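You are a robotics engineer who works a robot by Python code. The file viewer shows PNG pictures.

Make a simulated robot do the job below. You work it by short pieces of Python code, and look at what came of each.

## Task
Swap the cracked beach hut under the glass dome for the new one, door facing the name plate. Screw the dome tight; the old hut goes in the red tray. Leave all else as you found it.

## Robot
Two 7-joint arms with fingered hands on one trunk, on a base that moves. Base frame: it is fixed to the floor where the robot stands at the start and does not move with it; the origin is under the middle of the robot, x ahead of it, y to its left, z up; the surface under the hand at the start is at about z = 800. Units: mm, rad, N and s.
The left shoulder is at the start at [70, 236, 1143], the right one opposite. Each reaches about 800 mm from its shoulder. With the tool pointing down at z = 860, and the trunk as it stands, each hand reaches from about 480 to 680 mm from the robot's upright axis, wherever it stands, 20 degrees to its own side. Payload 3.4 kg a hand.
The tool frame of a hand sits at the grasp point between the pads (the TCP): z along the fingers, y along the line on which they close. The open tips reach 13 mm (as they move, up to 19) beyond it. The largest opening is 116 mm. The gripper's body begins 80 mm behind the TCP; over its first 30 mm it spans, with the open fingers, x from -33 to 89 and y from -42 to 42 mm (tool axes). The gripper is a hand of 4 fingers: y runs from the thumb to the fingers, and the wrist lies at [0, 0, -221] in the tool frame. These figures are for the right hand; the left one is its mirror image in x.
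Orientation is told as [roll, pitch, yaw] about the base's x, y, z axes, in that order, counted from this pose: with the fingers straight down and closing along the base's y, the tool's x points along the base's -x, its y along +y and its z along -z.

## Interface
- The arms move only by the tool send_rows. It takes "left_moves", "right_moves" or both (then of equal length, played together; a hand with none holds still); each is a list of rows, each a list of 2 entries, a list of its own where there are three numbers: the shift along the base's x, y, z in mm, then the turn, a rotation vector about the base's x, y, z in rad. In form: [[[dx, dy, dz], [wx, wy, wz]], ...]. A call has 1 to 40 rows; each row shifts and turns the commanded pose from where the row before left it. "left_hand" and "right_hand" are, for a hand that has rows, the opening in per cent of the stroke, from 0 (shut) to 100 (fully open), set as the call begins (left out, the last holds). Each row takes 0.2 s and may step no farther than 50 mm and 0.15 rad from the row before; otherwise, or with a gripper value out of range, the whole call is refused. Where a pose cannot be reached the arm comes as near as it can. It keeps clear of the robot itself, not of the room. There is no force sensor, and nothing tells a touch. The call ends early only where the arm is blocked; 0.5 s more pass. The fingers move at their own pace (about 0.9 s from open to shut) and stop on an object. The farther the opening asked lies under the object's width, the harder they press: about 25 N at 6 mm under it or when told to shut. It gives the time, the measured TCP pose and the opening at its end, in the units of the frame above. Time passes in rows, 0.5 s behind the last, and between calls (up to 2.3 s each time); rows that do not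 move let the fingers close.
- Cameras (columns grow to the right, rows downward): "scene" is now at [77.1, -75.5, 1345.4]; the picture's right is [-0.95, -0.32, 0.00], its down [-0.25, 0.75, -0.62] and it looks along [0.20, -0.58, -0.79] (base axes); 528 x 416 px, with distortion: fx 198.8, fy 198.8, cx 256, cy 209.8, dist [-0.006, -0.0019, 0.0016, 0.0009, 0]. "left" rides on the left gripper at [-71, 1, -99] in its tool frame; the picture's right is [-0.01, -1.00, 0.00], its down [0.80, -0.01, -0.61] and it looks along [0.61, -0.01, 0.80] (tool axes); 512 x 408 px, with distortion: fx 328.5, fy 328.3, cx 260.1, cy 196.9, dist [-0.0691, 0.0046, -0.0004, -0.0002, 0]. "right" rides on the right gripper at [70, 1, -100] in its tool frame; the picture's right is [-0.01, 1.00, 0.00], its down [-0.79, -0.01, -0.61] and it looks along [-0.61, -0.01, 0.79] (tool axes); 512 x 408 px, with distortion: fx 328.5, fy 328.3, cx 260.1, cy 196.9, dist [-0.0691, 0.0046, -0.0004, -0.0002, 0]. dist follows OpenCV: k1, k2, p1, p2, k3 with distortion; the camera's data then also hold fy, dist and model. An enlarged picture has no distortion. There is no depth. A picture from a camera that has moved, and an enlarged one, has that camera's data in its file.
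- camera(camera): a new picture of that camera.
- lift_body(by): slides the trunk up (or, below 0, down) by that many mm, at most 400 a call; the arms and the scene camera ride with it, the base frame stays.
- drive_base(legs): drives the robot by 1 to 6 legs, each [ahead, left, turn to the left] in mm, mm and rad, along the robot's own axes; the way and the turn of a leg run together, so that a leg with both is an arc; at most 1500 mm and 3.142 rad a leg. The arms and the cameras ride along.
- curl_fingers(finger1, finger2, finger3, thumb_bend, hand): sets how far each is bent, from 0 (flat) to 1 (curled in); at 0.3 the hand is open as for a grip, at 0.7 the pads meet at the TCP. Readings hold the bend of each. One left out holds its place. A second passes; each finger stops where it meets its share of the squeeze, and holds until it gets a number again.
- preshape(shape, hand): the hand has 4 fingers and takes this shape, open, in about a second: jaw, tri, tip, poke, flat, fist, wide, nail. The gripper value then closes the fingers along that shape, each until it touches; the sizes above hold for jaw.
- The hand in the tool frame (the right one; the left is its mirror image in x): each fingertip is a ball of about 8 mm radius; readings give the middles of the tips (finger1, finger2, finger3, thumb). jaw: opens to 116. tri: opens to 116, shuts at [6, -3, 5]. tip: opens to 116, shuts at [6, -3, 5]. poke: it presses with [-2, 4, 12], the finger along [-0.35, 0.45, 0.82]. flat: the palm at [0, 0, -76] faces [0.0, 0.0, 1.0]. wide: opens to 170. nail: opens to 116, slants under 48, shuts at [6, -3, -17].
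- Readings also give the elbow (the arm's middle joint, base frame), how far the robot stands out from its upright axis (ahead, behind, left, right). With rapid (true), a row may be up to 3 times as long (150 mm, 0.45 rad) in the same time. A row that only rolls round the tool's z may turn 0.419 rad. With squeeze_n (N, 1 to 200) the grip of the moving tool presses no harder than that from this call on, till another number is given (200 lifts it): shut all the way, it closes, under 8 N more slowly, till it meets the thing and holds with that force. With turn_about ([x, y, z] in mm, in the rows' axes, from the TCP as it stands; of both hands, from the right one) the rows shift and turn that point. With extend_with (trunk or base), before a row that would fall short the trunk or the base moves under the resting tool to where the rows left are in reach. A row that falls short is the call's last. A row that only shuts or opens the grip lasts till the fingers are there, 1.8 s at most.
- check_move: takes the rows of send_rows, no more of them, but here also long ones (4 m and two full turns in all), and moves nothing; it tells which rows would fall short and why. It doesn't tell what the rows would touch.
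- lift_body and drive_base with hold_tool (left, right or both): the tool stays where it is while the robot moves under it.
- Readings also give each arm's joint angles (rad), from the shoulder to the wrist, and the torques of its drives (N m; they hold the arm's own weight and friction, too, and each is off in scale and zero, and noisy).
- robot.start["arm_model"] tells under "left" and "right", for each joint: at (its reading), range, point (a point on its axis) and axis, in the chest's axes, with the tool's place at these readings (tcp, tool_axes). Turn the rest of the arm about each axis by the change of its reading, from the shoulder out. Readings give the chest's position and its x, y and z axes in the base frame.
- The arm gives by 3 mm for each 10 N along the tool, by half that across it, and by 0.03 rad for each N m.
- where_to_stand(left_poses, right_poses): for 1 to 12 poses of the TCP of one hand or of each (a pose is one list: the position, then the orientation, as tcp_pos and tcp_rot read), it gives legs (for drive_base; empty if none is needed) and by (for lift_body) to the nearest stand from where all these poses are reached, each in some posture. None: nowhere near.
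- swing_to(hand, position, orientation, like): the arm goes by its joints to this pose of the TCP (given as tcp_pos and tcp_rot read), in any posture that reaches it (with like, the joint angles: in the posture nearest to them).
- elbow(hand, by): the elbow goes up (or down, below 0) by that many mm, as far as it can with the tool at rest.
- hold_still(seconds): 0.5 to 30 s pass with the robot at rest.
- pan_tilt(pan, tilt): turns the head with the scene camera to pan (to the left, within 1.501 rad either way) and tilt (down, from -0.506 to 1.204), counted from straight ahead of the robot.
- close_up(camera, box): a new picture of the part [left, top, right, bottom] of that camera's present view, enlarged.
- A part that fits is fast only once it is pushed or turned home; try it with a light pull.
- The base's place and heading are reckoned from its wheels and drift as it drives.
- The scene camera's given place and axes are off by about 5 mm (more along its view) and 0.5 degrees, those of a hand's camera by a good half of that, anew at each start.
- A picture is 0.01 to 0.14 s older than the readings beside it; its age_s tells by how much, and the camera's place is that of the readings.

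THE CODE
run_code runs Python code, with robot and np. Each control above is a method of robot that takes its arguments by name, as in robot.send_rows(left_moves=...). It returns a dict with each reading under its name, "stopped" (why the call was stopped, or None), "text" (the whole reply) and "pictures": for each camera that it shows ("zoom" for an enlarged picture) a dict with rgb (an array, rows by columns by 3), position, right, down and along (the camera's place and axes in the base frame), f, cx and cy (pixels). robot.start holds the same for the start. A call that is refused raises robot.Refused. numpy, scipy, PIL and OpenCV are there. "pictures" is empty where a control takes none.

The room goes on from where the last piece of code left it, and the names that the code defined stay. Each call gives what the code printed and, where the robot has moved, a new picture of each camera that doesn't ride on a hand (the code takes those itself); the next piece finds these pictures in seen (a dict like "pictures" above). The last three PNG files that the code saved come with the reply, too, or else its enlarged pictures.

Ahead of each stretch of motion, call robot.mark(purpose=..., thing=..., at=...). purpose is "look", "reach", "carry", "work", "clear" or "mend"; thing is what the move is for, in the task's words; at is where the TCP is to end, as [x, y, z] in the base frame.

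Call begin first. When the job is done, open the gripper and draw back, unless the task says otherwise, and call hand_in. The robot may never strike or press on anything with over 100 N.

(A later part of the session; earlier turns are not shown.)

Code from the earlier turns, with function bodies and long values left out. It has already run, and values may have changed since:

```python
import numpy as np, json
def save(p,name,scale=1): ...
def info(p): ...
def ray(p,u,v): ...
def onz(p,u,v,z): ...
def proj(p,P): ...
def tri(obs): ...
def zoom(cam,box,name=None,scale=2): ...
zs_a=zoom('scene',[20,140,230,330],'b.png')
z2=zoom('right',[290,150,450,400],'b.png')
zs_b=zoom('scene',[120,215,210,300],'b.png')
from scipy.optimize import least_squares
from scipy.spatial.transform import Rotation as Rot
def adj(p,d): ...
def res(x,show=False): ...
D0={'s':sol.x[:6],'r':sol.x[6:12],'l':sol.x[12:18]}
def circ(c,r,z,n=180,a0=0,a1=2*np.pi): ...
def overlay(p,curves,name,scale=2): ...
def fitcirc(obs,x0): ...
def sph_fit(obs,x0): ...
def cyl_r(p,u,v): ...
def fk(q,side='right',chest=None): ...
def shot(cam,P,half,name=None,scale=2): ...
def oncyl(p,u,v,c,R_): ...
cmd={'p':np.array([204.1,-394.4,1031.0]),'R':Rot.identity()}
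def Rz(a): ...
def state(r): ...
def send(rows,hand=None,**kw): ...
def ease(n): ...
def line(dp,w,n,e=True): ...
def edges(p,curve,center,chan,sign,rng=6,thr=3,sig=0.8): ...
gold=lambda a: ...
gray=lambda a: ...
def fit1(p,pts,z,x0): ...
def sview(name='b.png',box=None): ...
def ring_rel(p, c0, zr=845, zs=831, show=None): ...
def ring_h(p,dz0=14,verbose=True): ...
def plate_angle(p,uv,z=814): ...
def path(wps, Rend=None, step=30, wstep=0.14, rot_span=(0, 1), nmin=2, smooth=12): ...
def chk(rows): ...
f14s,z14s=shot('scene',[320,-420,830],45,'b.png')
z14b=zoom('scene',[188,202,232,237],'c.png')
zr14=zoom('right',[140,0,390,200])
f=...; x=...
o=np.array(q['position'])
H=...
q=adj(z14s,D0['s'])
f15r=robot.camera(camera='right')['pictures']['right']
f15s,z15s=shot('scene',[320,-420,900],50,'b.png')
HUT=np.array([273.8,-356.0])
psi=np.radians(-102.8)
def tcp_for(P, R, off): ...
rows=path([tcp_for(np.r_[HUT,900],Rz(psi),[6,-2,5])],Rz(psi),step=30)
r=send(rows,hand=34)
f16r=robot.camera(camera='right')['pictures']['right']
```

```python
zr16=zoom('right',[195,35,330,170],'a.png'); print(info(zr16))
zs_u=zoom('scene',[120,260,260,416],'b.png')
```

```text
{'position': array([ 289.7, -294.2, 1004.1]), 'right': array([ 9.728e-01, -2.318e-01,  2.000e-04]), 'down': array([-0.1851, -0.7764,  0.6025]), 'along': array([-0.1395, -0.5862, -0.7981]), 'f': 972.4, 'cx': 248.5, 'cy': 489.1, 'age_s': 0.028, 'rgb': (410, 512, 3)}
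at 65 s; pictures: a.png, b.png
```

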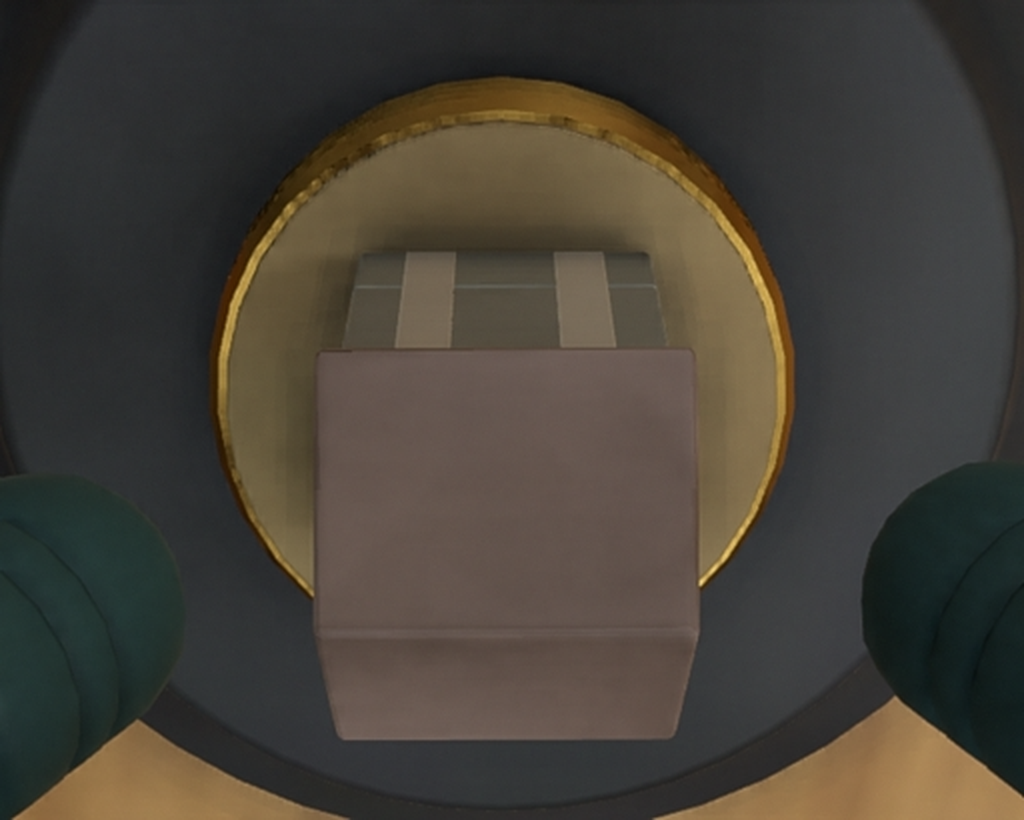

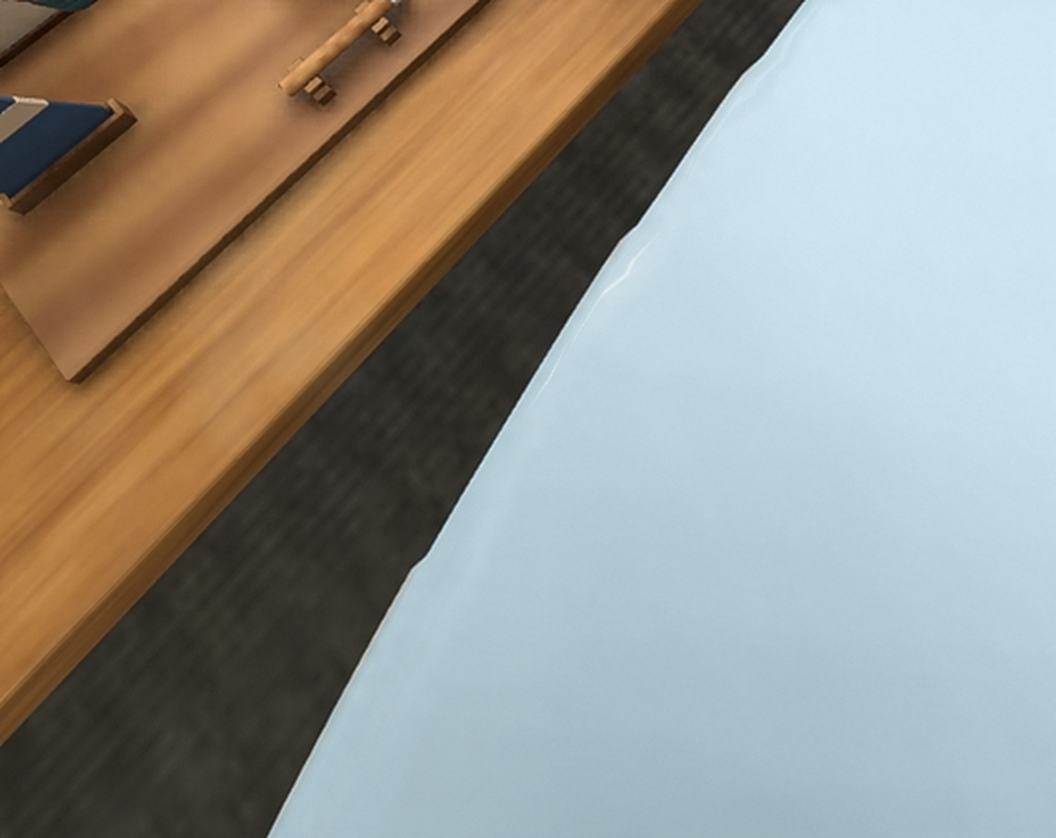

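```python
CAMT=np.array([70.0,-0.2,-96.7])
def Mtool(r): return Rot.from_euler('xyz',r['right_tcp_rot']).as_matrix()@np.diag([-1,1,-1])
def hutpts(d):
    L,W,ze,zr,l,w=d
    P={}
    for sa,na in((-1,'f'),(1,'b')):
        P['r'+na]=[sa*L,0,zr]
        for sb,nb in((1,'+'),(-1,'-')):
            P['e'+na+nb]=[sa*L,sb*W,ze]; P['b'+na+nb]=[sa*l,sb*w,0]
    return {k:np.array(v,float) for k,v in P.items()}
obs16={'ef+':(317,351),'eb+':(694,348),'rf':(314,635),'rb':(699,633),'ef-':(337,740),'eb-':(676,739),'bf+':(360,253),'bb+':(649,252)}
obs14={'rf':(508,308),'rb':(344,220),'ef+':(447,453),'ef-':(604,283),'eb+':(283,364),'eb-':(445,196),'bf+':(492,564),'bf-':(625,414),'bb+':(351,486)}
def h2(uv): return (np.array(uv,float)+0.5)/2-0.5
def f(x):
    P=hutpts(x[:6]); out=[]
    for p,obs,t in ((adj(zr16,D0['r']),obs16,x[6:9]),(adj(z14b,D0['s']),obs14,x[9:12])):
        for k,uv in obs.items(): out+=list(proj(p,t+Rz(x[12]).apply(P[k]))[0]-h2(uv))
    out+=[(x[8]-841)/.7,(x[11]-841)/.7]; return out
s=least_squares(f,[13,15.3,27.7,39.8,11.5,13.6,274,-356,841,274,-356,841,-.22]); print(s.x.round(2),np.degrees(s.x[12]),np.abs(s.fun).max()); HD=s.x[:6]
q=adj(zr16,D0['r']); M=Mtool(r); T=q['position']-M@CAMT; print('tcp by camera',T,'hut in tool',M.T@(s.x[6:9]-T))
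x=np.r_[HUT,23]
for it in range(3):
    pts=edges(q,circ(x[:2],x[2],841,160),np.r_[x[:2],841],lambda a:a[...,2],-1,rng=[8,4,3][it],thr=3); x,ff=fit1(q,pts,841,x)
print('sand',x,(abs(ff)<.2).sum())
```

```text
[ 1.3100e+01  1.5330e+01  2.8010e+01  4.0290e+01  1.1650e+01  1.3550e+01
  2.7282e+02 -3.5379e+02  8.4143e+02  2.7393e+02 -3.5644e+02  8.4086e+02
 -2.3000e-01] -12.968960243313614 1.4063945106105677
tcp by camera [ 271.61609693 -362.02825106  905.14054059] hut in tool [ 7.97836377 -0.66014736 63.75400817]
sand [ 272.46104639 -353.54343932   24.06845388] 110
at 65 s; pictures: none, as the robot has not moved
```

```python
d=M@np.array([8.0-19,-0.66+0.3,63.75-24]); print(d)
r=send(path([cmd['p']+d],step=18))
r=send([[[0,0,0],[0,0,0]]],hand=0,squeeze_n=18); print(r['right_bend'])
f17r=robot.camera(camera='right')['pictures']['right']; save(f17r,'a.png',2)
z17s=zoom('scene',[170,192,246,253],'b.png')
```

```text
[ -2.75240165 -10.45073846 -39.8045029 ]
t 66.0 stopped None tcp [270.7, -372.9, 864.7] rot [0.004, 0.0, -1.795] 
 cmd [ 271.7 -372.7  865.2] err [-1.  -0.2 -0.5] [-0.001 -0.004 -0.001] gap 39.4 
 q [-0.099, 2.122, -0.353, 2.274, 1.759, -0.883, 0.789] 
 tq [5.04, 7.84, 3.96, -0.93, -0.11, 0.06, 0.12] 
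 tips [[19.1, 28.2, 5.4], [-19.1, 27.6, 5.5], [-19.4, -28.1, 4.8], [18.0, -28.9, 4.5]] elbow [50.9, -475.9, 1275.2] chest [-56.7, -1.1, 1144.7]
t 67.5 stopped None tcp [270.6, -372.7, 864.8] rot [0.005, 0.0, -1.795] 
 cmd [ 271.7 -372.7  865.2] err [-1.1  0.  -0.4] [-0.001 -0.005 -0.001] gap 14.6 
 q [-0.099, 2.122, -0.353, 2.274, 1.758, -0.883, 0.789] 
 tq [5.64, 8.61, 4.21, -0.93, -0.08, 0.03, 0.1] 
 tips [[19.3, 19.9, 4.9], [-19.2, 9.2, 4.7], [-19.1, -9.5, 4.8], [16.8, -20.0, 5.1]] elbow [50.9, -475.9, 1275.2] chest [-56.8, -1.0, 1144.7]
[0.62, 0.69, 0.69, 0.63]
at 68 s; pictures: scene, a.png, b.png
```

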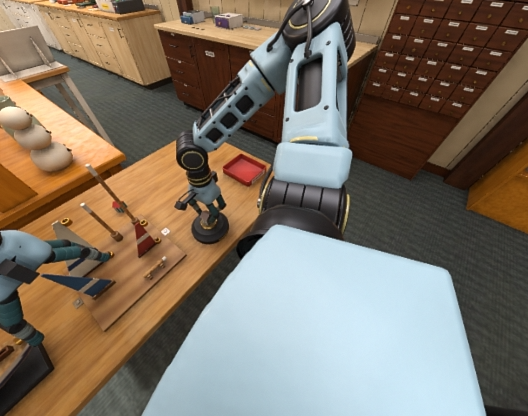

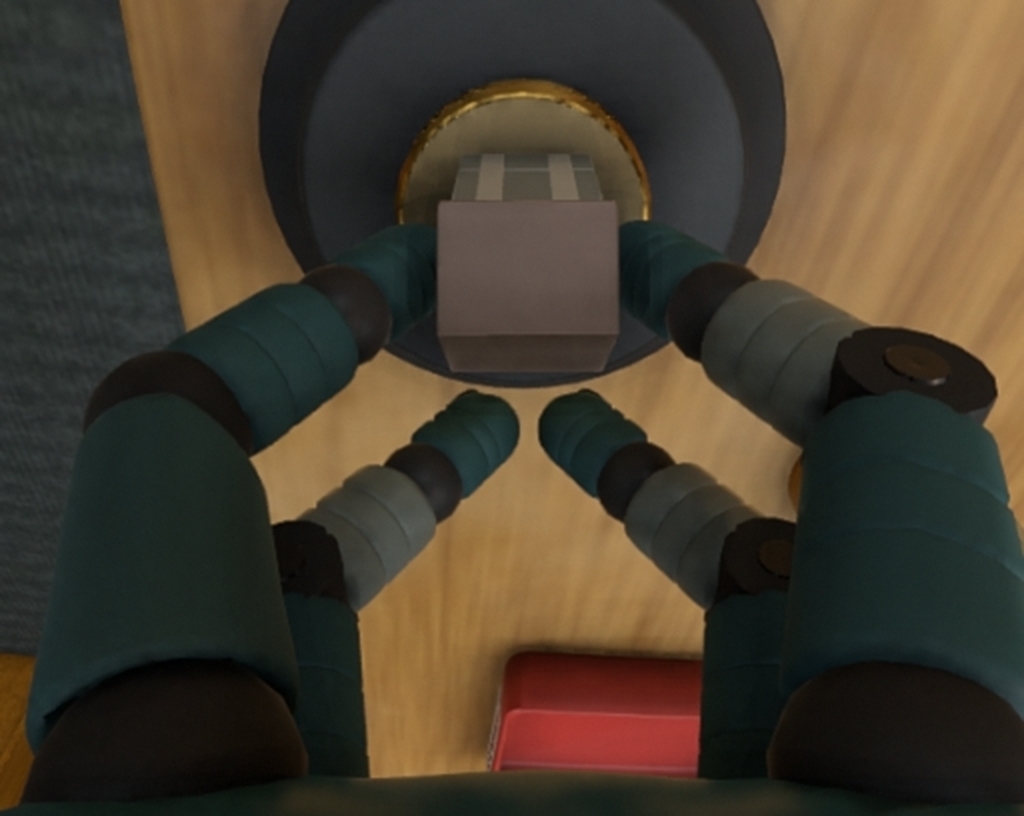

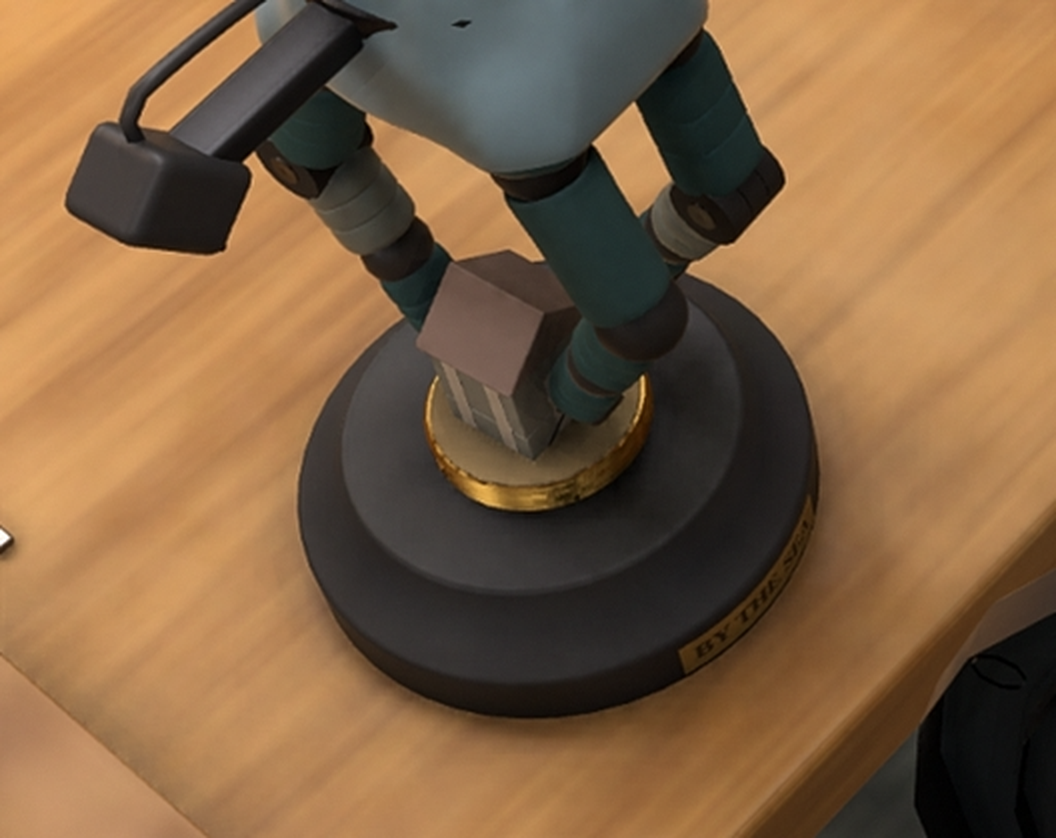

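```python
HB=[180,20,345,195]
zr17=zoom('right',HB); r17=r
robot.mark(purpose="carry",thing="cracked beach hut",at=[262,-665,830])
r=send(line([0,0,5],[0,0,0],2,False))
zr18=zoom('right',HB,'a.png'); z18s=zoom('scene',[170,192,246,253],'b.png')
```

```text
t 68.4 stopped None tcp [271.8, -372.1, 870.1] rot [0.005, 0.0, -1.795] 
 cmd [ 271.7 -372.7  870.2] err [ 0.1  0.6 -0.1] [-0.001 -0.005 -0.001] gap 13.1 
 q [-0.087, 2.128, -0.353, 2.278, 1.77, -0.892, 0.784] 
 tq [6.21, 8.58, 4.7, -0.82, 0.02, 0.06, 0.14] 
 tips [[18.8, 16.7, 4.7], [-18.5, 4.5, 4.1], [-18.5, -5.4, 4.2], [17.8, -16.5, 4.1]] elbow [49.7, -471.4, 1276.7] chest [-56.8, -1.1, 1144.7]
at 68 s; pictures: scene, a.png, b.png
```

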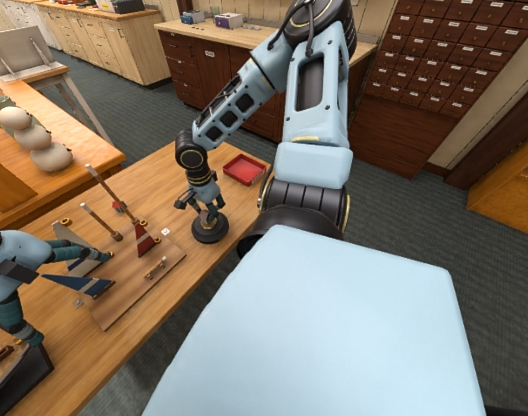

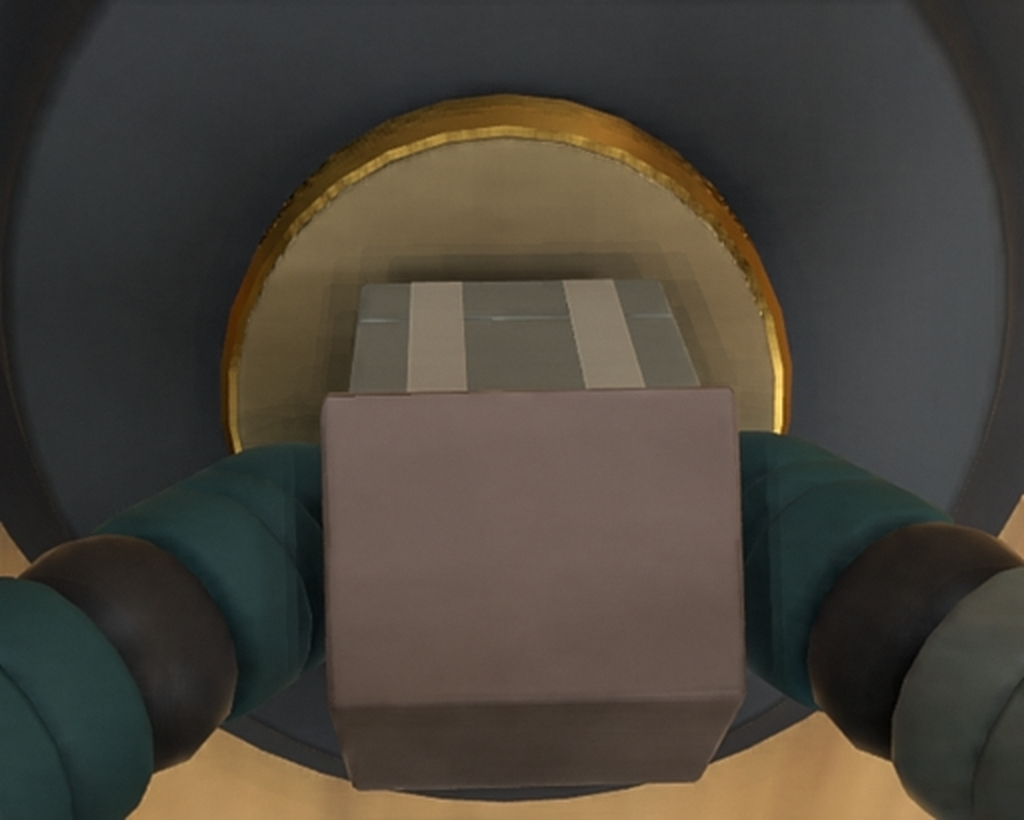

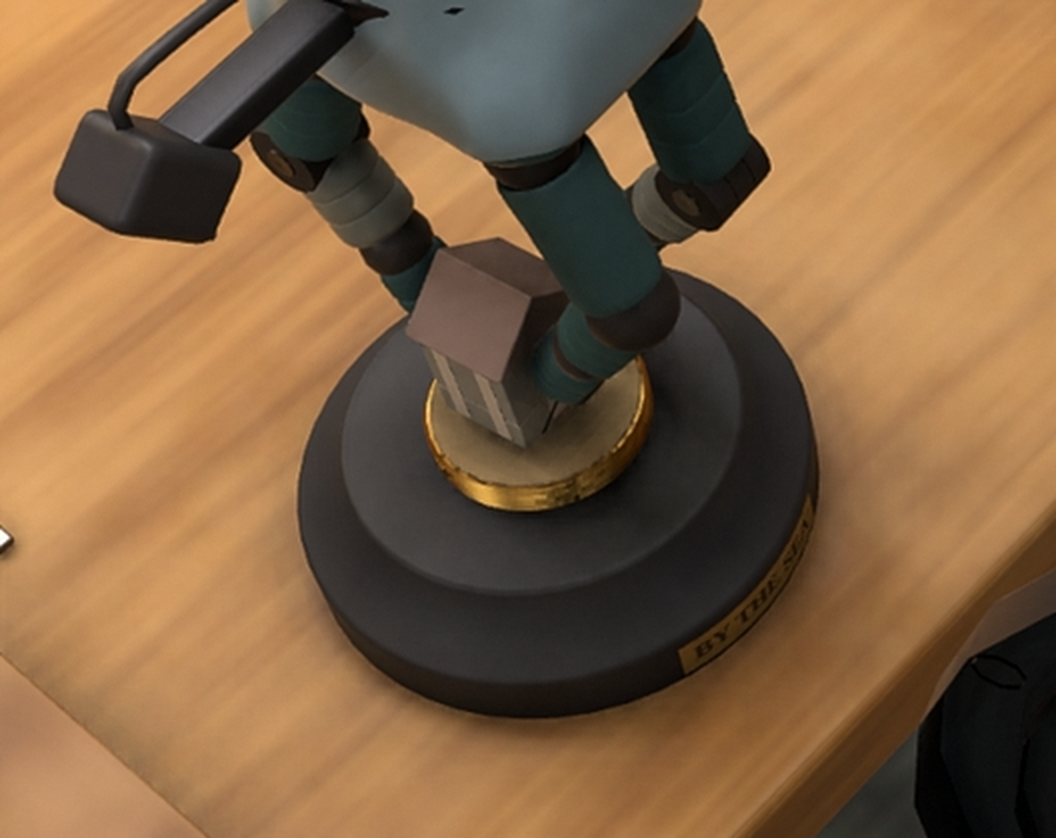

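```python
q=adj(f15r,D0['r']); qs=adj(z15s,D0['s'])
print(tri([(q,597/2,568/2),(qs,785/2,185/2)]),tri([(q,531/2,681/2),(qs,980/2,38/2)]))
TR=np.array([onz(q,u/2,v/2,827) for u,v in [(318,508),(599,566),(531,682),(296,641)]]); print(TR.round(0),TR.mean(0))
tc=TR.mean(0)[:2]; Rt=Rz(np.radians(-95))
end=tcp_for(np.r_[tc+[0,8],803.5],Rt,[18.5,0,24]); print(end)
rows=path([cmd['p']+[0,0,40],[end[0],end[1],895],end],Rt,step=36,rot_span=(0.25,0.8),smooth=10); chk(rows)
print(np.round(cmd['p']+np.cumsum([a for a,b in rows],0),1))
```

```text
(array([ 343.79464821, -612.16243828,  828.69384268]), [np.float64(0.06326455656581173), np.float64(0.0632645565658792)]) (array([ 307.30258504, -723.3421907 ,  825.70154447]), [np.float64(0.6407974923960582), np.float64(0.6407974923963939)])
[[ 216. -566.  827.]
 [ 345. -613.  827.]
 [ 307. -721.  827.]
 [ 177. -672.  827.]] [ 261.36087511 -642.9732705   827.        ]
[ 259.74849387 -653.40287242  827.5       ]
17 every row is in reach
[[ 271.7 -372.7  874.1]
 [ 271.7 -372.8  885.1]
 [ 271.6 -374.   901. ]
 [ 271.  -387.5  909.1]
 [ 269.9 -413.8  908. ]
 [ 268.7 -443.7  906.4]
 [ 267.3 -476.   904.6]
 [ 265.9 -509.7  902.8]
 [ 264.4 -543.9  900.9]
 [ 263.  -577.6  899.1]
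 [ 261.6 -609.9  897.4]
 [ 260.3 -639.4  895.4]
 [ 259.8 -653.   881.5]
 [ 259.7 -653.4  859.6]
 [ 259.7 -653.4  842.4]
 [ 259.7 -653.4  831.4]
 [ 259.7 -653.4  827.5]]
at 68 s; pictures: scene
```

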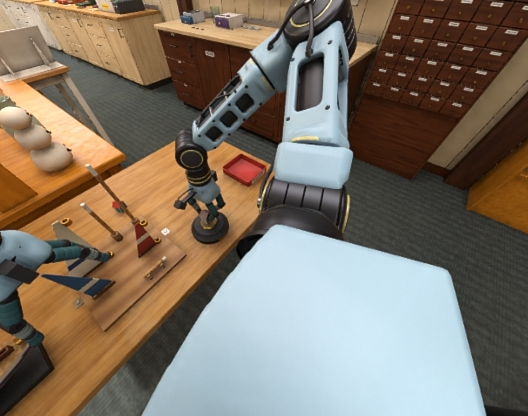

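```python
r=send(rows)
f19r=robot.camera(camera='right')['pictures']['right']; save(f19r,'a.png',2)
f19s,z19s=shot('scene',[262,-640,830],30,'b.png')
z19b=zoom('scene',[194,210,226,236],'c.png')
```

```text
t 72.3 stopped None tcp [258.8, -652.8, 828.5] rot [0.005, 0.005, -1.659] 
 cmd [ 259.7 -653.4  827.5] err [-0.9  0.6  1. ] [ 0.005 -0.005 -0.001] gap 13.0 
 q [0.185, 1.794, -0.78, 1.325, 1.976, -1.073, -0.368] 
 tq [4.48, 13.27, 4.81, -1.68, -0.02, 0.04, 0.11] 
 tips [[19.2, 16.8, 4.6], [-18.5, 4.5, 4.1], [-18.5, -5.4, 4.2], [17.8, -16.5, 4.1]] elbow [21.5, -507.8, 1186.3] chest [-57.0, -3.1, 1141.9]
at 72 s; pictures: scene, a.png, b.png, c.png
```

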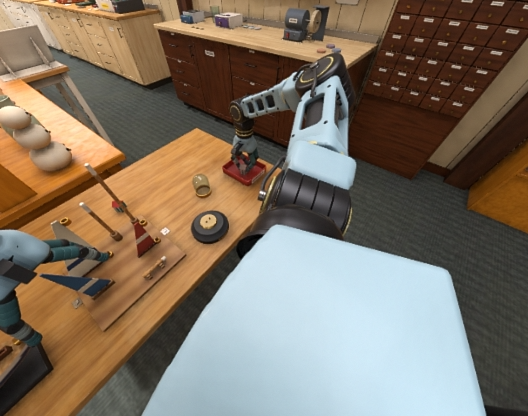

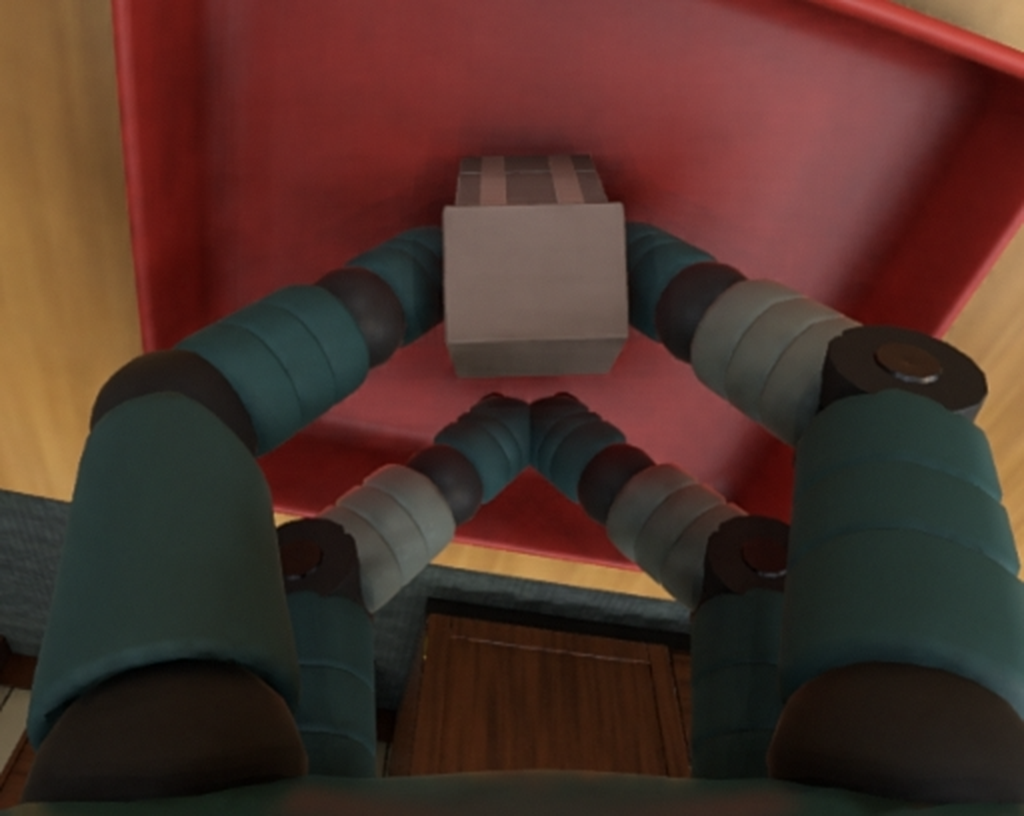

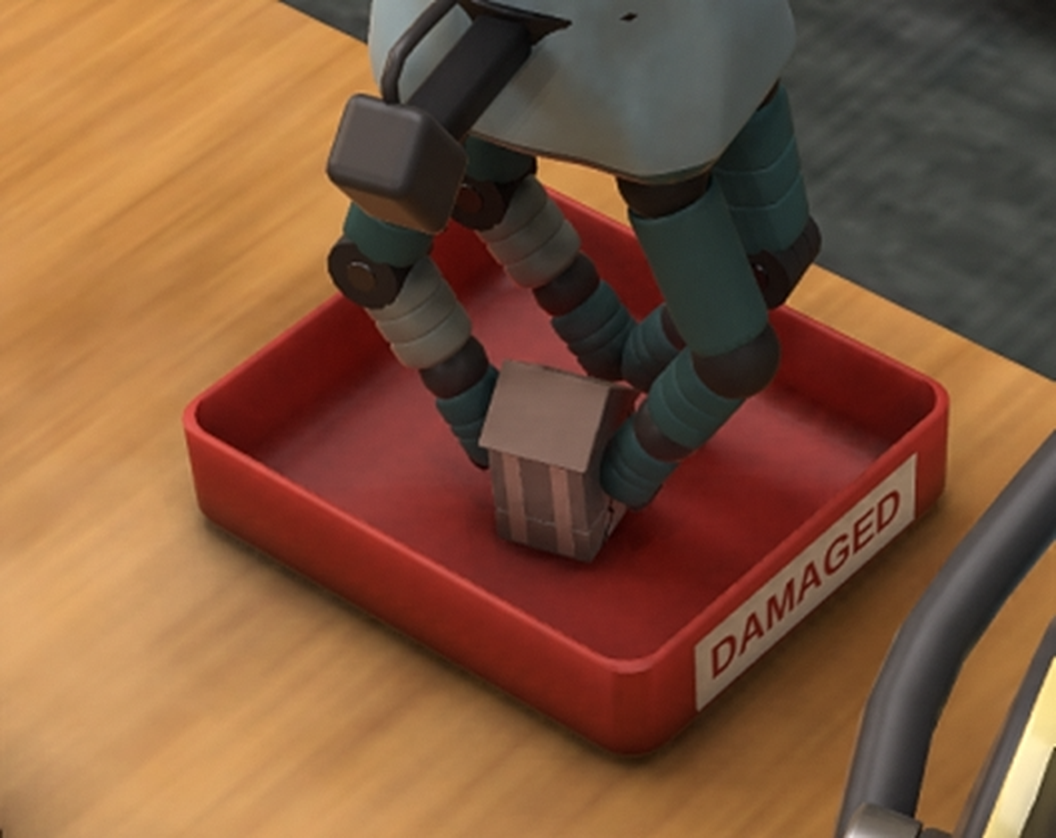

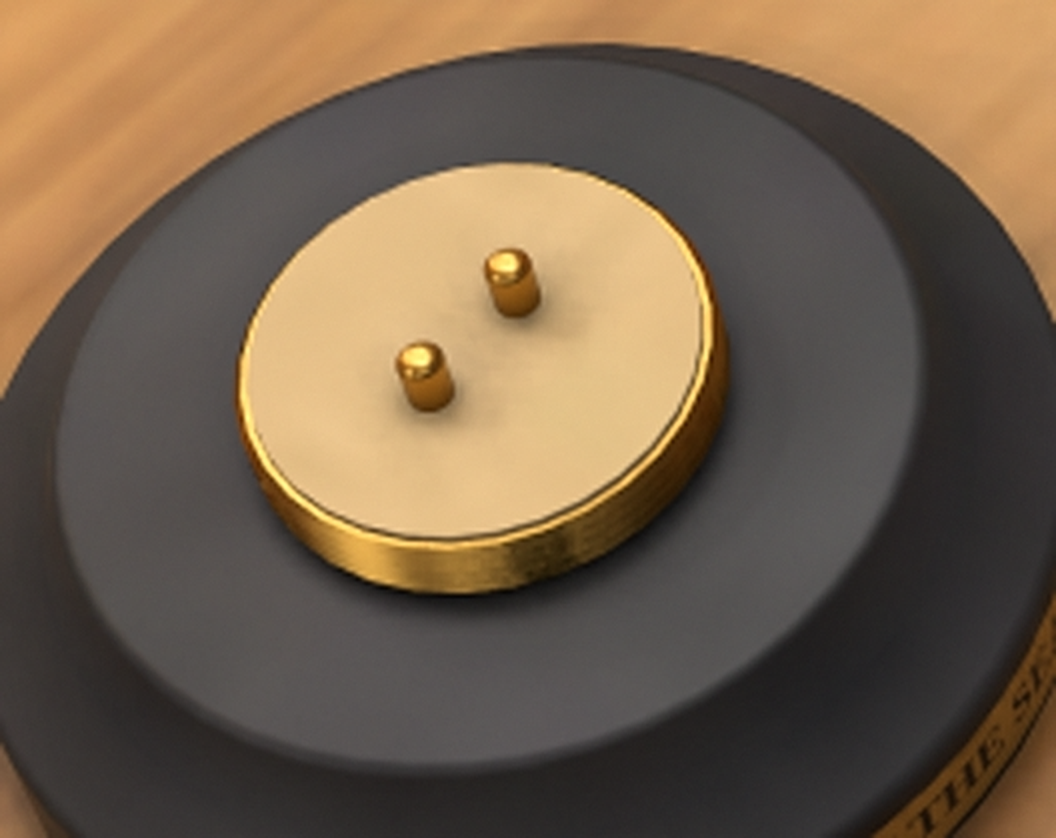

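```python
q=adj(zs_a,D0['s']); qr=adj(z2,D0['r'])
m1=tri([(adj(zs_b,D0['s']),378/2,97/2),(qr,429/2,315/2)]); m2=tri([(adj(zs_b,D0['s']),186/2,240/2),(qr,567/2,353/2)]); print(m1,m2)
def top(uv,xy):
    o,d=ray(q,uv[0]/2,uv[1]/2); t=np.dot(np.array(xy)-o[:2],d[:2])/np.dot(d[:2],d[:2]); return (o+t*d).round(0)
print('mast1',top((459,136),m1[0][:2]),'mast2',top((431,311),m2[0][:2]))
bx=onz(adj(zs_b,D0['s']),120/2,428/2,833); print('beige peg',bx,'ring top',top((361,386),bx[:2]),'sail head',top((315,397),bx[:2]+[7,20]))
q=adj(z19b,D0['s']); x=np.r_[HUT,24.]
for it in range(3):
    pts=edges(q,circ(x[:2],x[2],841,160),np.r_[x[:2],841],lambda a:a[...,2],-1,rng=[10,4,3][it],thr=3); x,ff=fit1(q,pts,841,x)
print('sand',x)
p1=onz(q,430/2,390/2,841); p2=onz(q,518/2,297/2,841); print(p1,p2,(p1+p2)/2,np.linalg.norm(p1-p2),np.degrees(np.arctan2(*(p1-p2)[1::-1])))
o,d=ray(q,420/2,360/2); t=np.dot(p1[:2]-o[:2],d[:2])/np.dot(d[:2],d[:2]); print('peg top',o+t*d)
```

```text
(array([ 498.68400283, -286.72533235,  838.27887438]), [np.float64(0.2218038226502852), np.float64(0.22180382265020837)]) (array([ 521.17370987, -225.87969324,  838.37820013]), [np.float64(0.5975176745317223), np.float64(0.5975176745316316)])
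mast1 [ 499. -286. 1057.] mast2 [ 521. -226.  976.]
beige peg [ 501.36755674 -171.89845651  833.        ] ring top [ 501. -172.  990.] sail head [ 507. -158.  998.]
sand [ 273.38947383 -356.20932812   23.66385905]
[ 275.10009935 -349.6254791   841.        ] [ 271.77408711 -363.21407459  841.        ] [ 273.43709323 -356.41977685  841.        ] 13.9897206849505 76.24640340955716
peg top [ 275.06585212 -349.65666402  846.45492448]
at 72 s; pictures: none, as the robot has not moved
```

```python
r=send([[[0,0,-1.5],[0,0,0]]])
robot.mark(purpose="clear",thing="cracked beach hut",at=[260,-653,900])
r=send([[[0,0,0],[0,0,0]]],hand=36)
robot.mark(purpose="reach",thing="new beach hut",at=[610,-347,824])
rows=path([[260,-653,915],[330,-590,940],[416,-490,940]],Rz(np.radians(-84)),step=42,rot_span=(0.35,1),smooth=12); chk(rows)
r=send(rows)
z20t=zoom('scene',[215,145,275,195],'b.png')
```

```text
t 73.0 stopped None tcp [259.9, -653.2, 827.3] rot [0.005, 0.005, -1.659] 
 cmd [ 259.7 -653.4  826. ] err [0.2 0.2 1.3] [ 0.005 -0.005 -0.001] gap 13.2 
 q [0.185, 1.787, -0.777, 1.318, 1.972, -1.075, -0.37] 
 tq [3.84, 12.68, 4.65, -1.79, -0.08, -0.02, 0.12] 
 tips [[19.2, 16.8, 4.6], [-18.5, 4.5, 4.1], [-18.5, -5.4, 4.2], [17.8, -16.5, 4.1]] elbow [25.8, -507.0, 1184.7] chest [-57.2, -2.8, 1141.9]
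t 74.2 stopped None tcp [259.4, -653.5, 825.5] rot [0.005, 0.005, -1.659] 
 cmd [ 259.7 -653.4  826. ] err [-0.3 -0.1 -0.5] [ 0.005 -0.005 -0.001] gap 42.3 
 q [0.183, 1.789, -0.78, 1.323, 1.974, -1.07, -0.367] 
 tq [4.49, 13.13, 4.93, -1.88, -0.05, -0.07, 0.08] 
 tips [[19.2, 29.3, 5.4], [-19.0, 28.5, 3.8], [-18.8, -27.6, 3.8], [18.2, -29.6, 3.9]] elbow [24.1, -508.9, 1182.6] chest [-57.0, -3.1, 1141.9]
12 every row is in reach
t 78.0 stopped None tcp [415.6, -489.0, 939.6] rot [0.004, 0.0, -1.47] 
 cmd [ 416. -490.  940.] err [-0.4  1.  -0.4] [ 0.    -0.004 -0.004] gap 42.3 
 q [-0.637, 2.087, 0.3, 1.431, 2.053, -1.26, -0.077] 
 tq [8.82, 8.33, 5.3, -2.39, 0.02, -0.01, 0.04] 
 tips [[19.2, 29.3, 5.4], [-19.5, 29.3, 4.1], [-18.5, -29.7, 3.4], [18.2, -29.6, 3.9]] elbow [119.1, -472.1, 1242.8] chest [-56.6, -2.9, 1144.0]
at 78 s; pictures: scene, b.png
```

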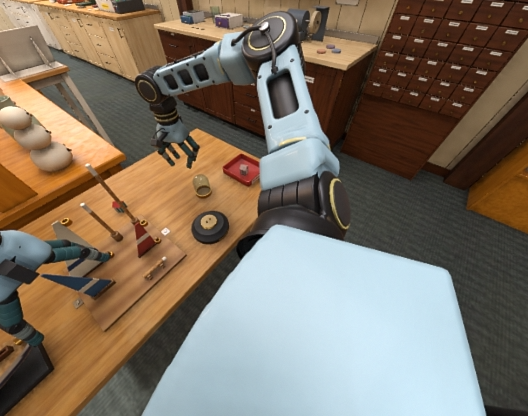

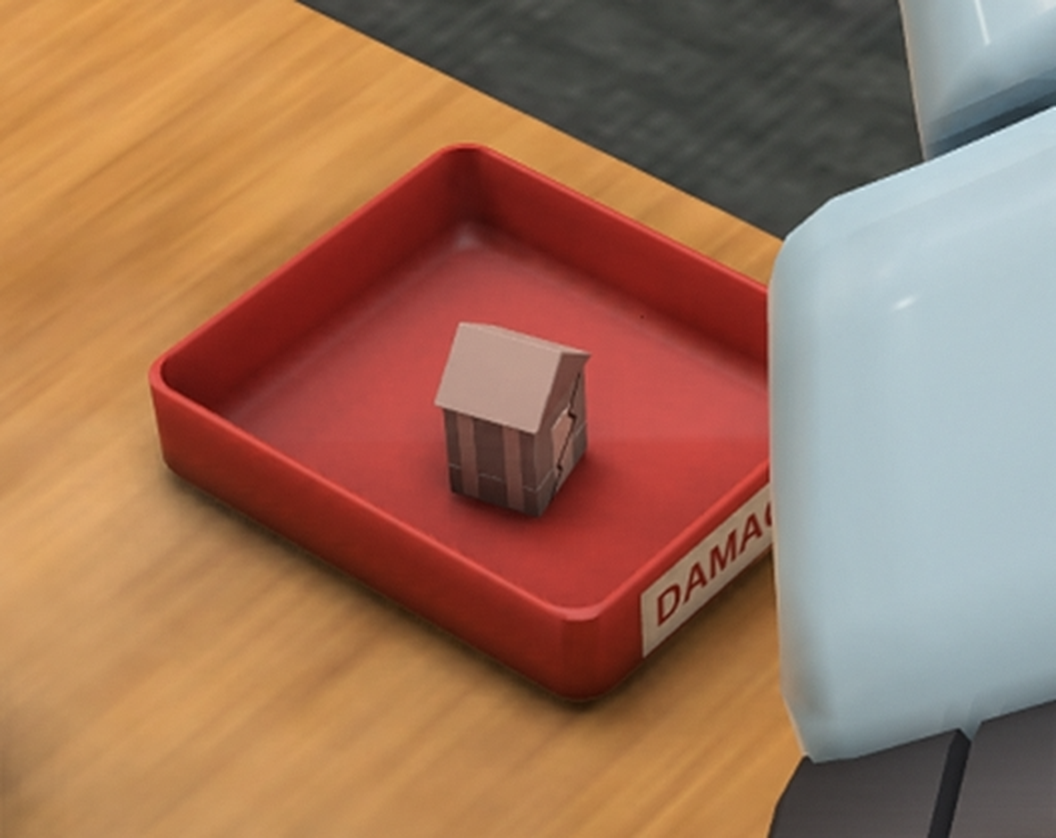

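```python
r=robot.drive_base(legs=[[105,-25,0.15]]); print(r['text'])
cmd['p']=np.array(r['right_tcp_pos'])+[0.3,-0.6,0.2]; cmd['R']=Rz(r['right_tcp_rot'][2]+0.003)
NEW=np.array([605.2,-328.4])
f21s,z21s=shot('scene',np.r_[NEW,820],16,'b.png'); f21r=robot.camera(camera='right')['pictures']['right']; save(f21r,'a.png',2)
```

```text
t: 80.0
left_tcp_pos: [458.1, -16.1, 1019.8]
left_tcp_rot: [0.002, 0.002, 0.149]
left_finger_gap: 116.2
left_shape: jaw
left_bend: [0.3, 0.3, 0.3, 0.3]
left_fingertips: [[-18.7, 66.5, 4.7], [19.4, 65.8, 4.9], [19.2, -65.5, 5.0], [-19.0, -66.3, 4.5]]
left_joint angles: [1.574, 0.072, -1.271, 1.534, -1.578, 1.871, -0.108]
left_joint torques: [11.73, 1.0, 5.42, 0.08, -0.15, -0.07, -0.16]
left_elbow: [355.0, 258.7, 1153.0]
right_tcp_pos: [588.9, -430.8, 940.3]
right_tcp_rot: [0.004, -0.002, -1.324]
right_finger_gap: 42.3
right_shape: tip
right_bend: [0.56, 0.56, 0.56, 0.55]
right_fingertips: [[19.2, 29.3, 5.4], [-19.5, 29.3, 4.1], [-18.5, -29.7, 3.4], [18.2, -29.6, 3.9]]
right_joint angles: [-0.637, 2.086, 0.3, 1.429, 2.053, -1.258, -0.077]
right_joint torques: [8.93, 8.85, 5.37, -2.32, 0.02, 0.06, 0.05]
right_elbow: [291.3, -457.0, 1242.0]
trunk travel left (down, up): [-651.0, 289.0]
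robot x, y, heading: [50.5, -17.6, 0.15]
stands out: [539.0, 263.0, 297.0, 554.0]
chest position: [51.1, -19.0, 1144.7]
chest axes: [[0.9891, 0.1475, -0.0021], [-0.1474, 0.9891, 0.0018], [0.0023, -0.0014, 1.0]]
head pan, tilt: [-1.244, 0.906]
at 80 s; pictures: scene, b.png, a.png
```

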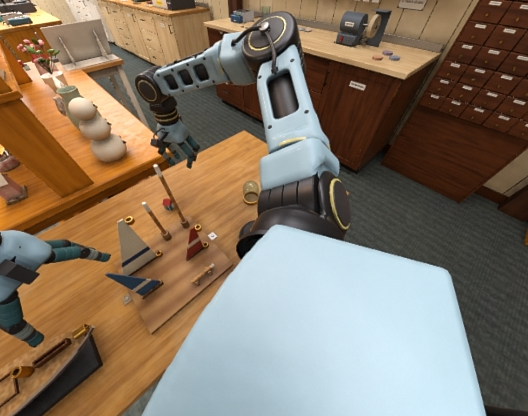

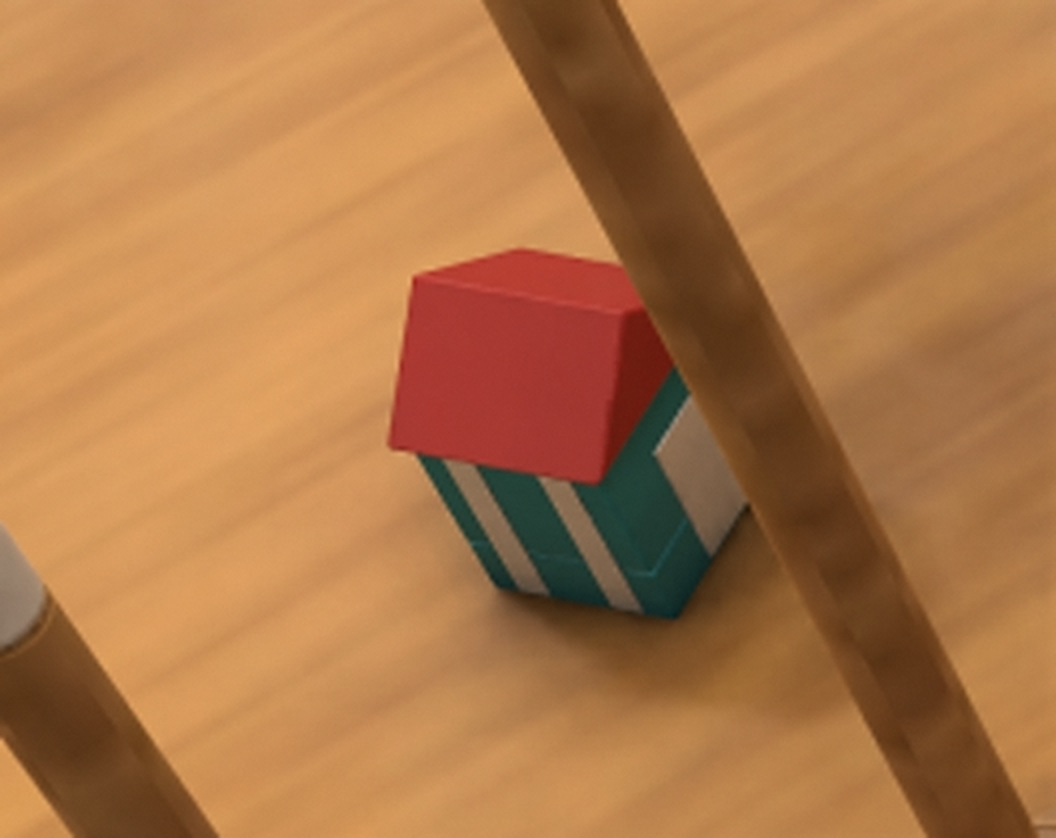

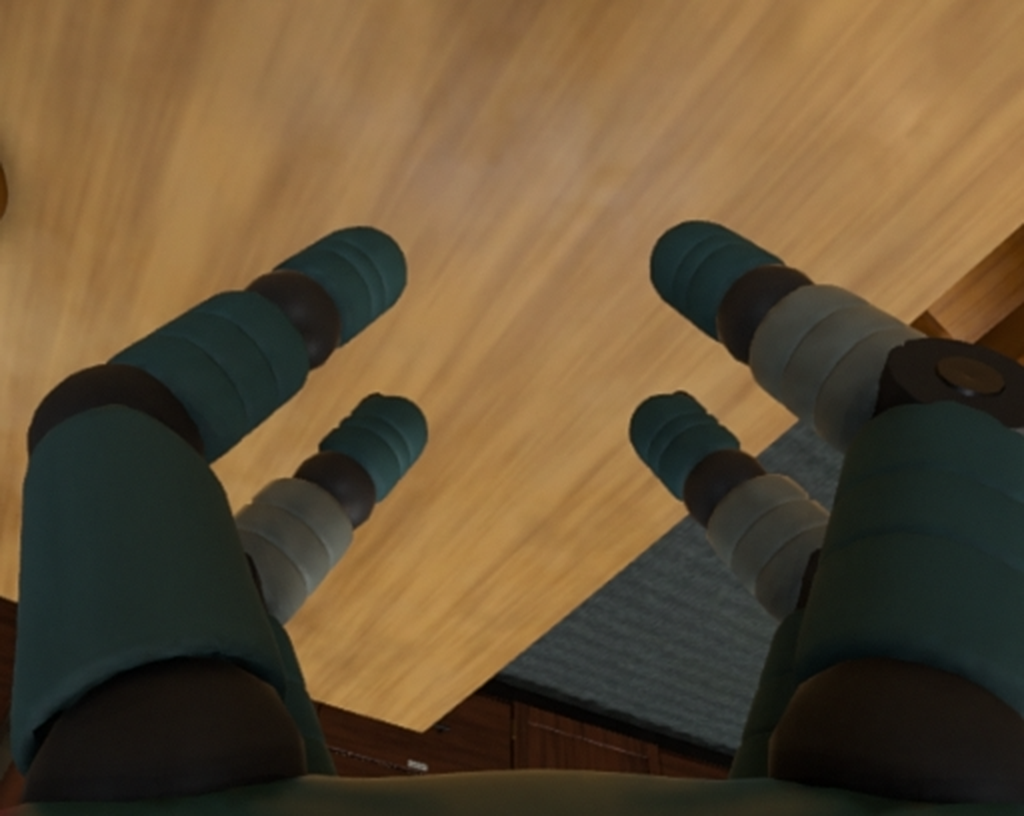

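```python
def fit_hut(p,D,obs,x0,z0=None,full=False):
    q=adj(p,D); P=hutpts(HD)
    def f(x):
        Rm=Rz(x[3]) if not full else Rot.from_euler('xyz',[x[4],x[5],x[3]])
        out=[]
        for k,uv in obs.items(): out+=list(proj(q,x[:3]+Rm.apply(P[k]))[0]-h2(uv))
        if z0 is not None: out.append((x[2]-z0)/.3)
        return out
    s=least_squares(f,list(x0)+([0,0] if full else [])); print('hut',s.x[:3].round(2),np.degrees(s.x[3:]).round(2),'res',np.abs(s.fun).max().round(2)); return s.x
x=fit_hut(z21s,D0['s'],{'rb':(414,276),'rf':(624,314),'eb+':(389,446),'ef+':(602,485),'eb-':(522,248),'bf+':(676,619),'bb+':(497,588)},[605,-328,800,.26],800)
NEW=(NEW+x[:2])/2; Rn=Rz(np.radians(15.2-90))
def mast_clear(r):
    ch=np.array(r['chest position']); A=np.array(r['chest axes']).T
    _,_,P=fk(r['right_joint angles'],chest=[0,0,0]); P=ch+P@A.T
    e,w=P[3],P[5]; ts=np.linspace(0,1,50)[:,None]; F=e+(w-e)*ts
    m=np.array([[499,-286.5,z] for z in np.linspace(840,1060,50)]); print('forearm axis to mast',np.linalg.norm(F[:,None]-m[None],axis=2).min().round(0),'elbow',e.round(0),'wrist',w.round(0))
rows=path([tcp_for(np.r_[NEW,800],Rn,[15,0,62])],Rn,step=30); chk(rows)
r=send(rows); mast_clear(r)
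zr22=zoom('right',[190,10,340,170],'a.png'); z22s=zoom('scene',[120,120,230,240],'b.png')
```

```text
hut [ 606.37 -327.95  800.02] [14.45] res 1.48
7 every row is in reach
t 81.9 stopped None tcp [609.1, -342.7, 860.8] rot [0.001, 0.0, -1.305] 
 cmd [ 609.7 -342.7  862. ] err [-0.6 -0.  -1.2] [ 0.    -0.001  0.001] gap 42.3 
 q [-0.958, 2.279, 0.422, 1.461, 2.101, -1.016, 0.101] 
 tq [10.98, 4.94, 4.7, -2.15, -0.01, 0.07, 0.06] 
 tips [[19.2, 29.3, 5.4], [-19.5, 29.3, 4.1], [-18.5, -29.7, 3.4], [18.2, -29.6, 3.9]] elbow [346.9, -412.2, 1234.3] chest [51.9, -16.8, 1144.6]
forearm axis to mast 103.0 elbow [ 349. -412. 1231.] wrist [ 607. -340. 1084.]
at 82 s; pictures: scene, a.png, b.png
```

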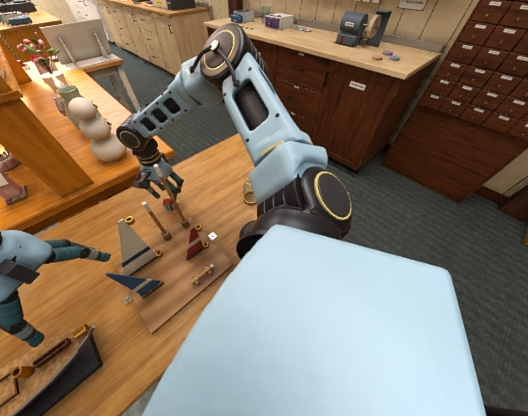

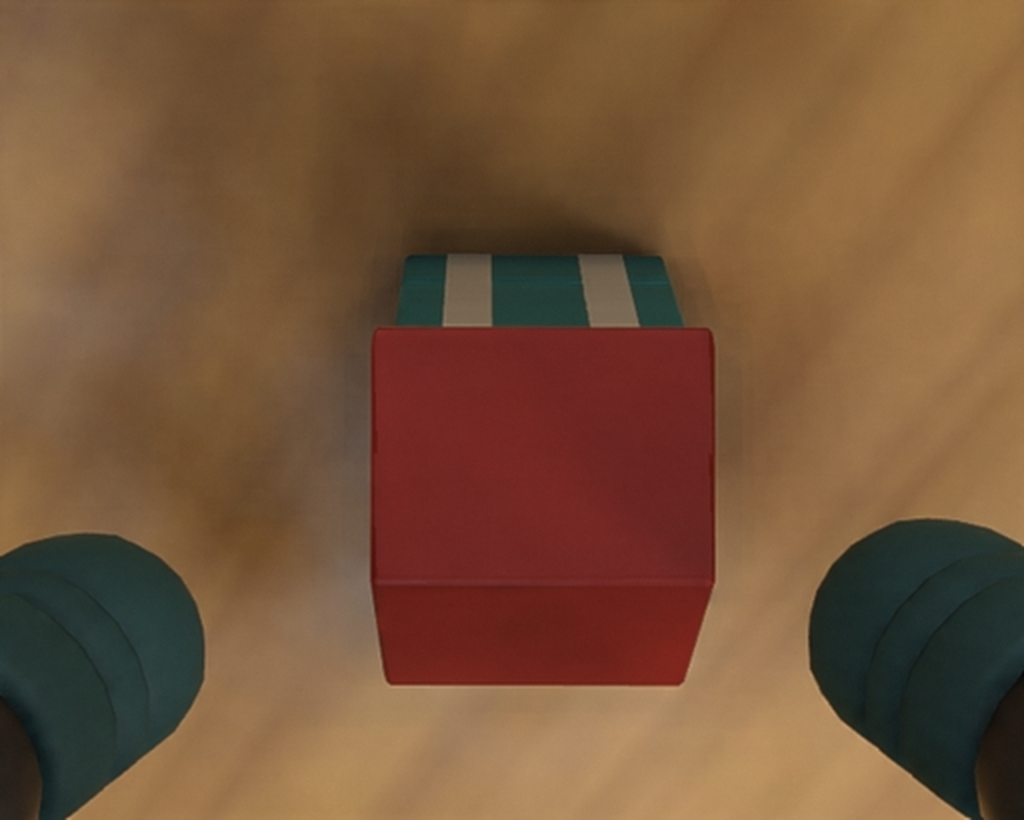

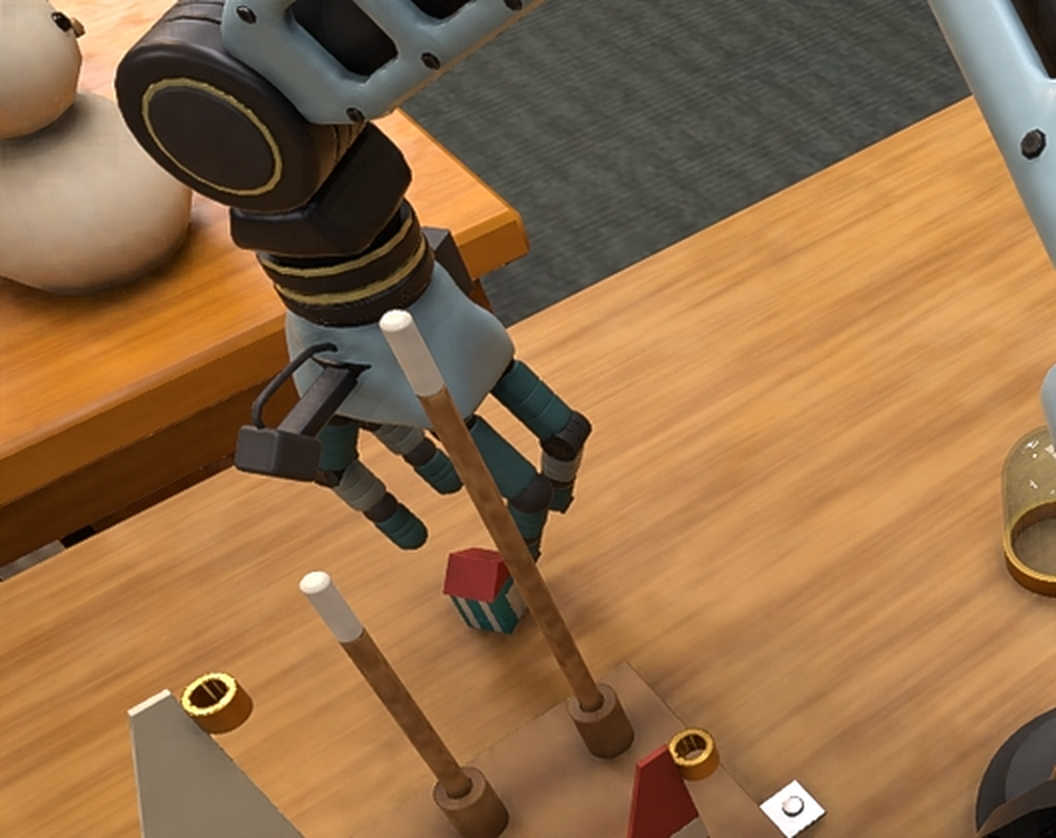

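```python
x=fit_hut(zr22,D0['r'],{'ef+':(373,328),'eb+':(713,328),'rf':(372,582),'rb':(715,582),'ef-':(385,685),'eb-':(684,686),'bf+':(405,256),'bb+':(662,256)},[605,-328,800,.26])
q=adj(zr22,D0['r']); M=Mtool(r); T=q['position']-M@CAMT; ht=M.T@(x[:3]-T); print('tcp by camera',T,'hut in tool',ht,'yaw',np.degrees(x[3]),np.degrees(r['right_tcp_rot'][2])+90)
d=M@(ht-[18.5,0,23.5]); dy=x[3]-np.pi/2-r['right_tcp_rot'][2]; print(d,dy)
```

```text
hut [ 606.06 -325.65  800.82] [14.46] res 0.83
tcp by camera [ 607.58850157 -342.80332258  860.68920032] hut in tool [16.95624363  2.97554536 59.87478162] yaw 14.462696109014589 15.229007735427572
[  3.31166139  -0.69838134 -36.37178789] -0.013374660977219177
at 82 s; pictures: none, as the robot has not moved
```

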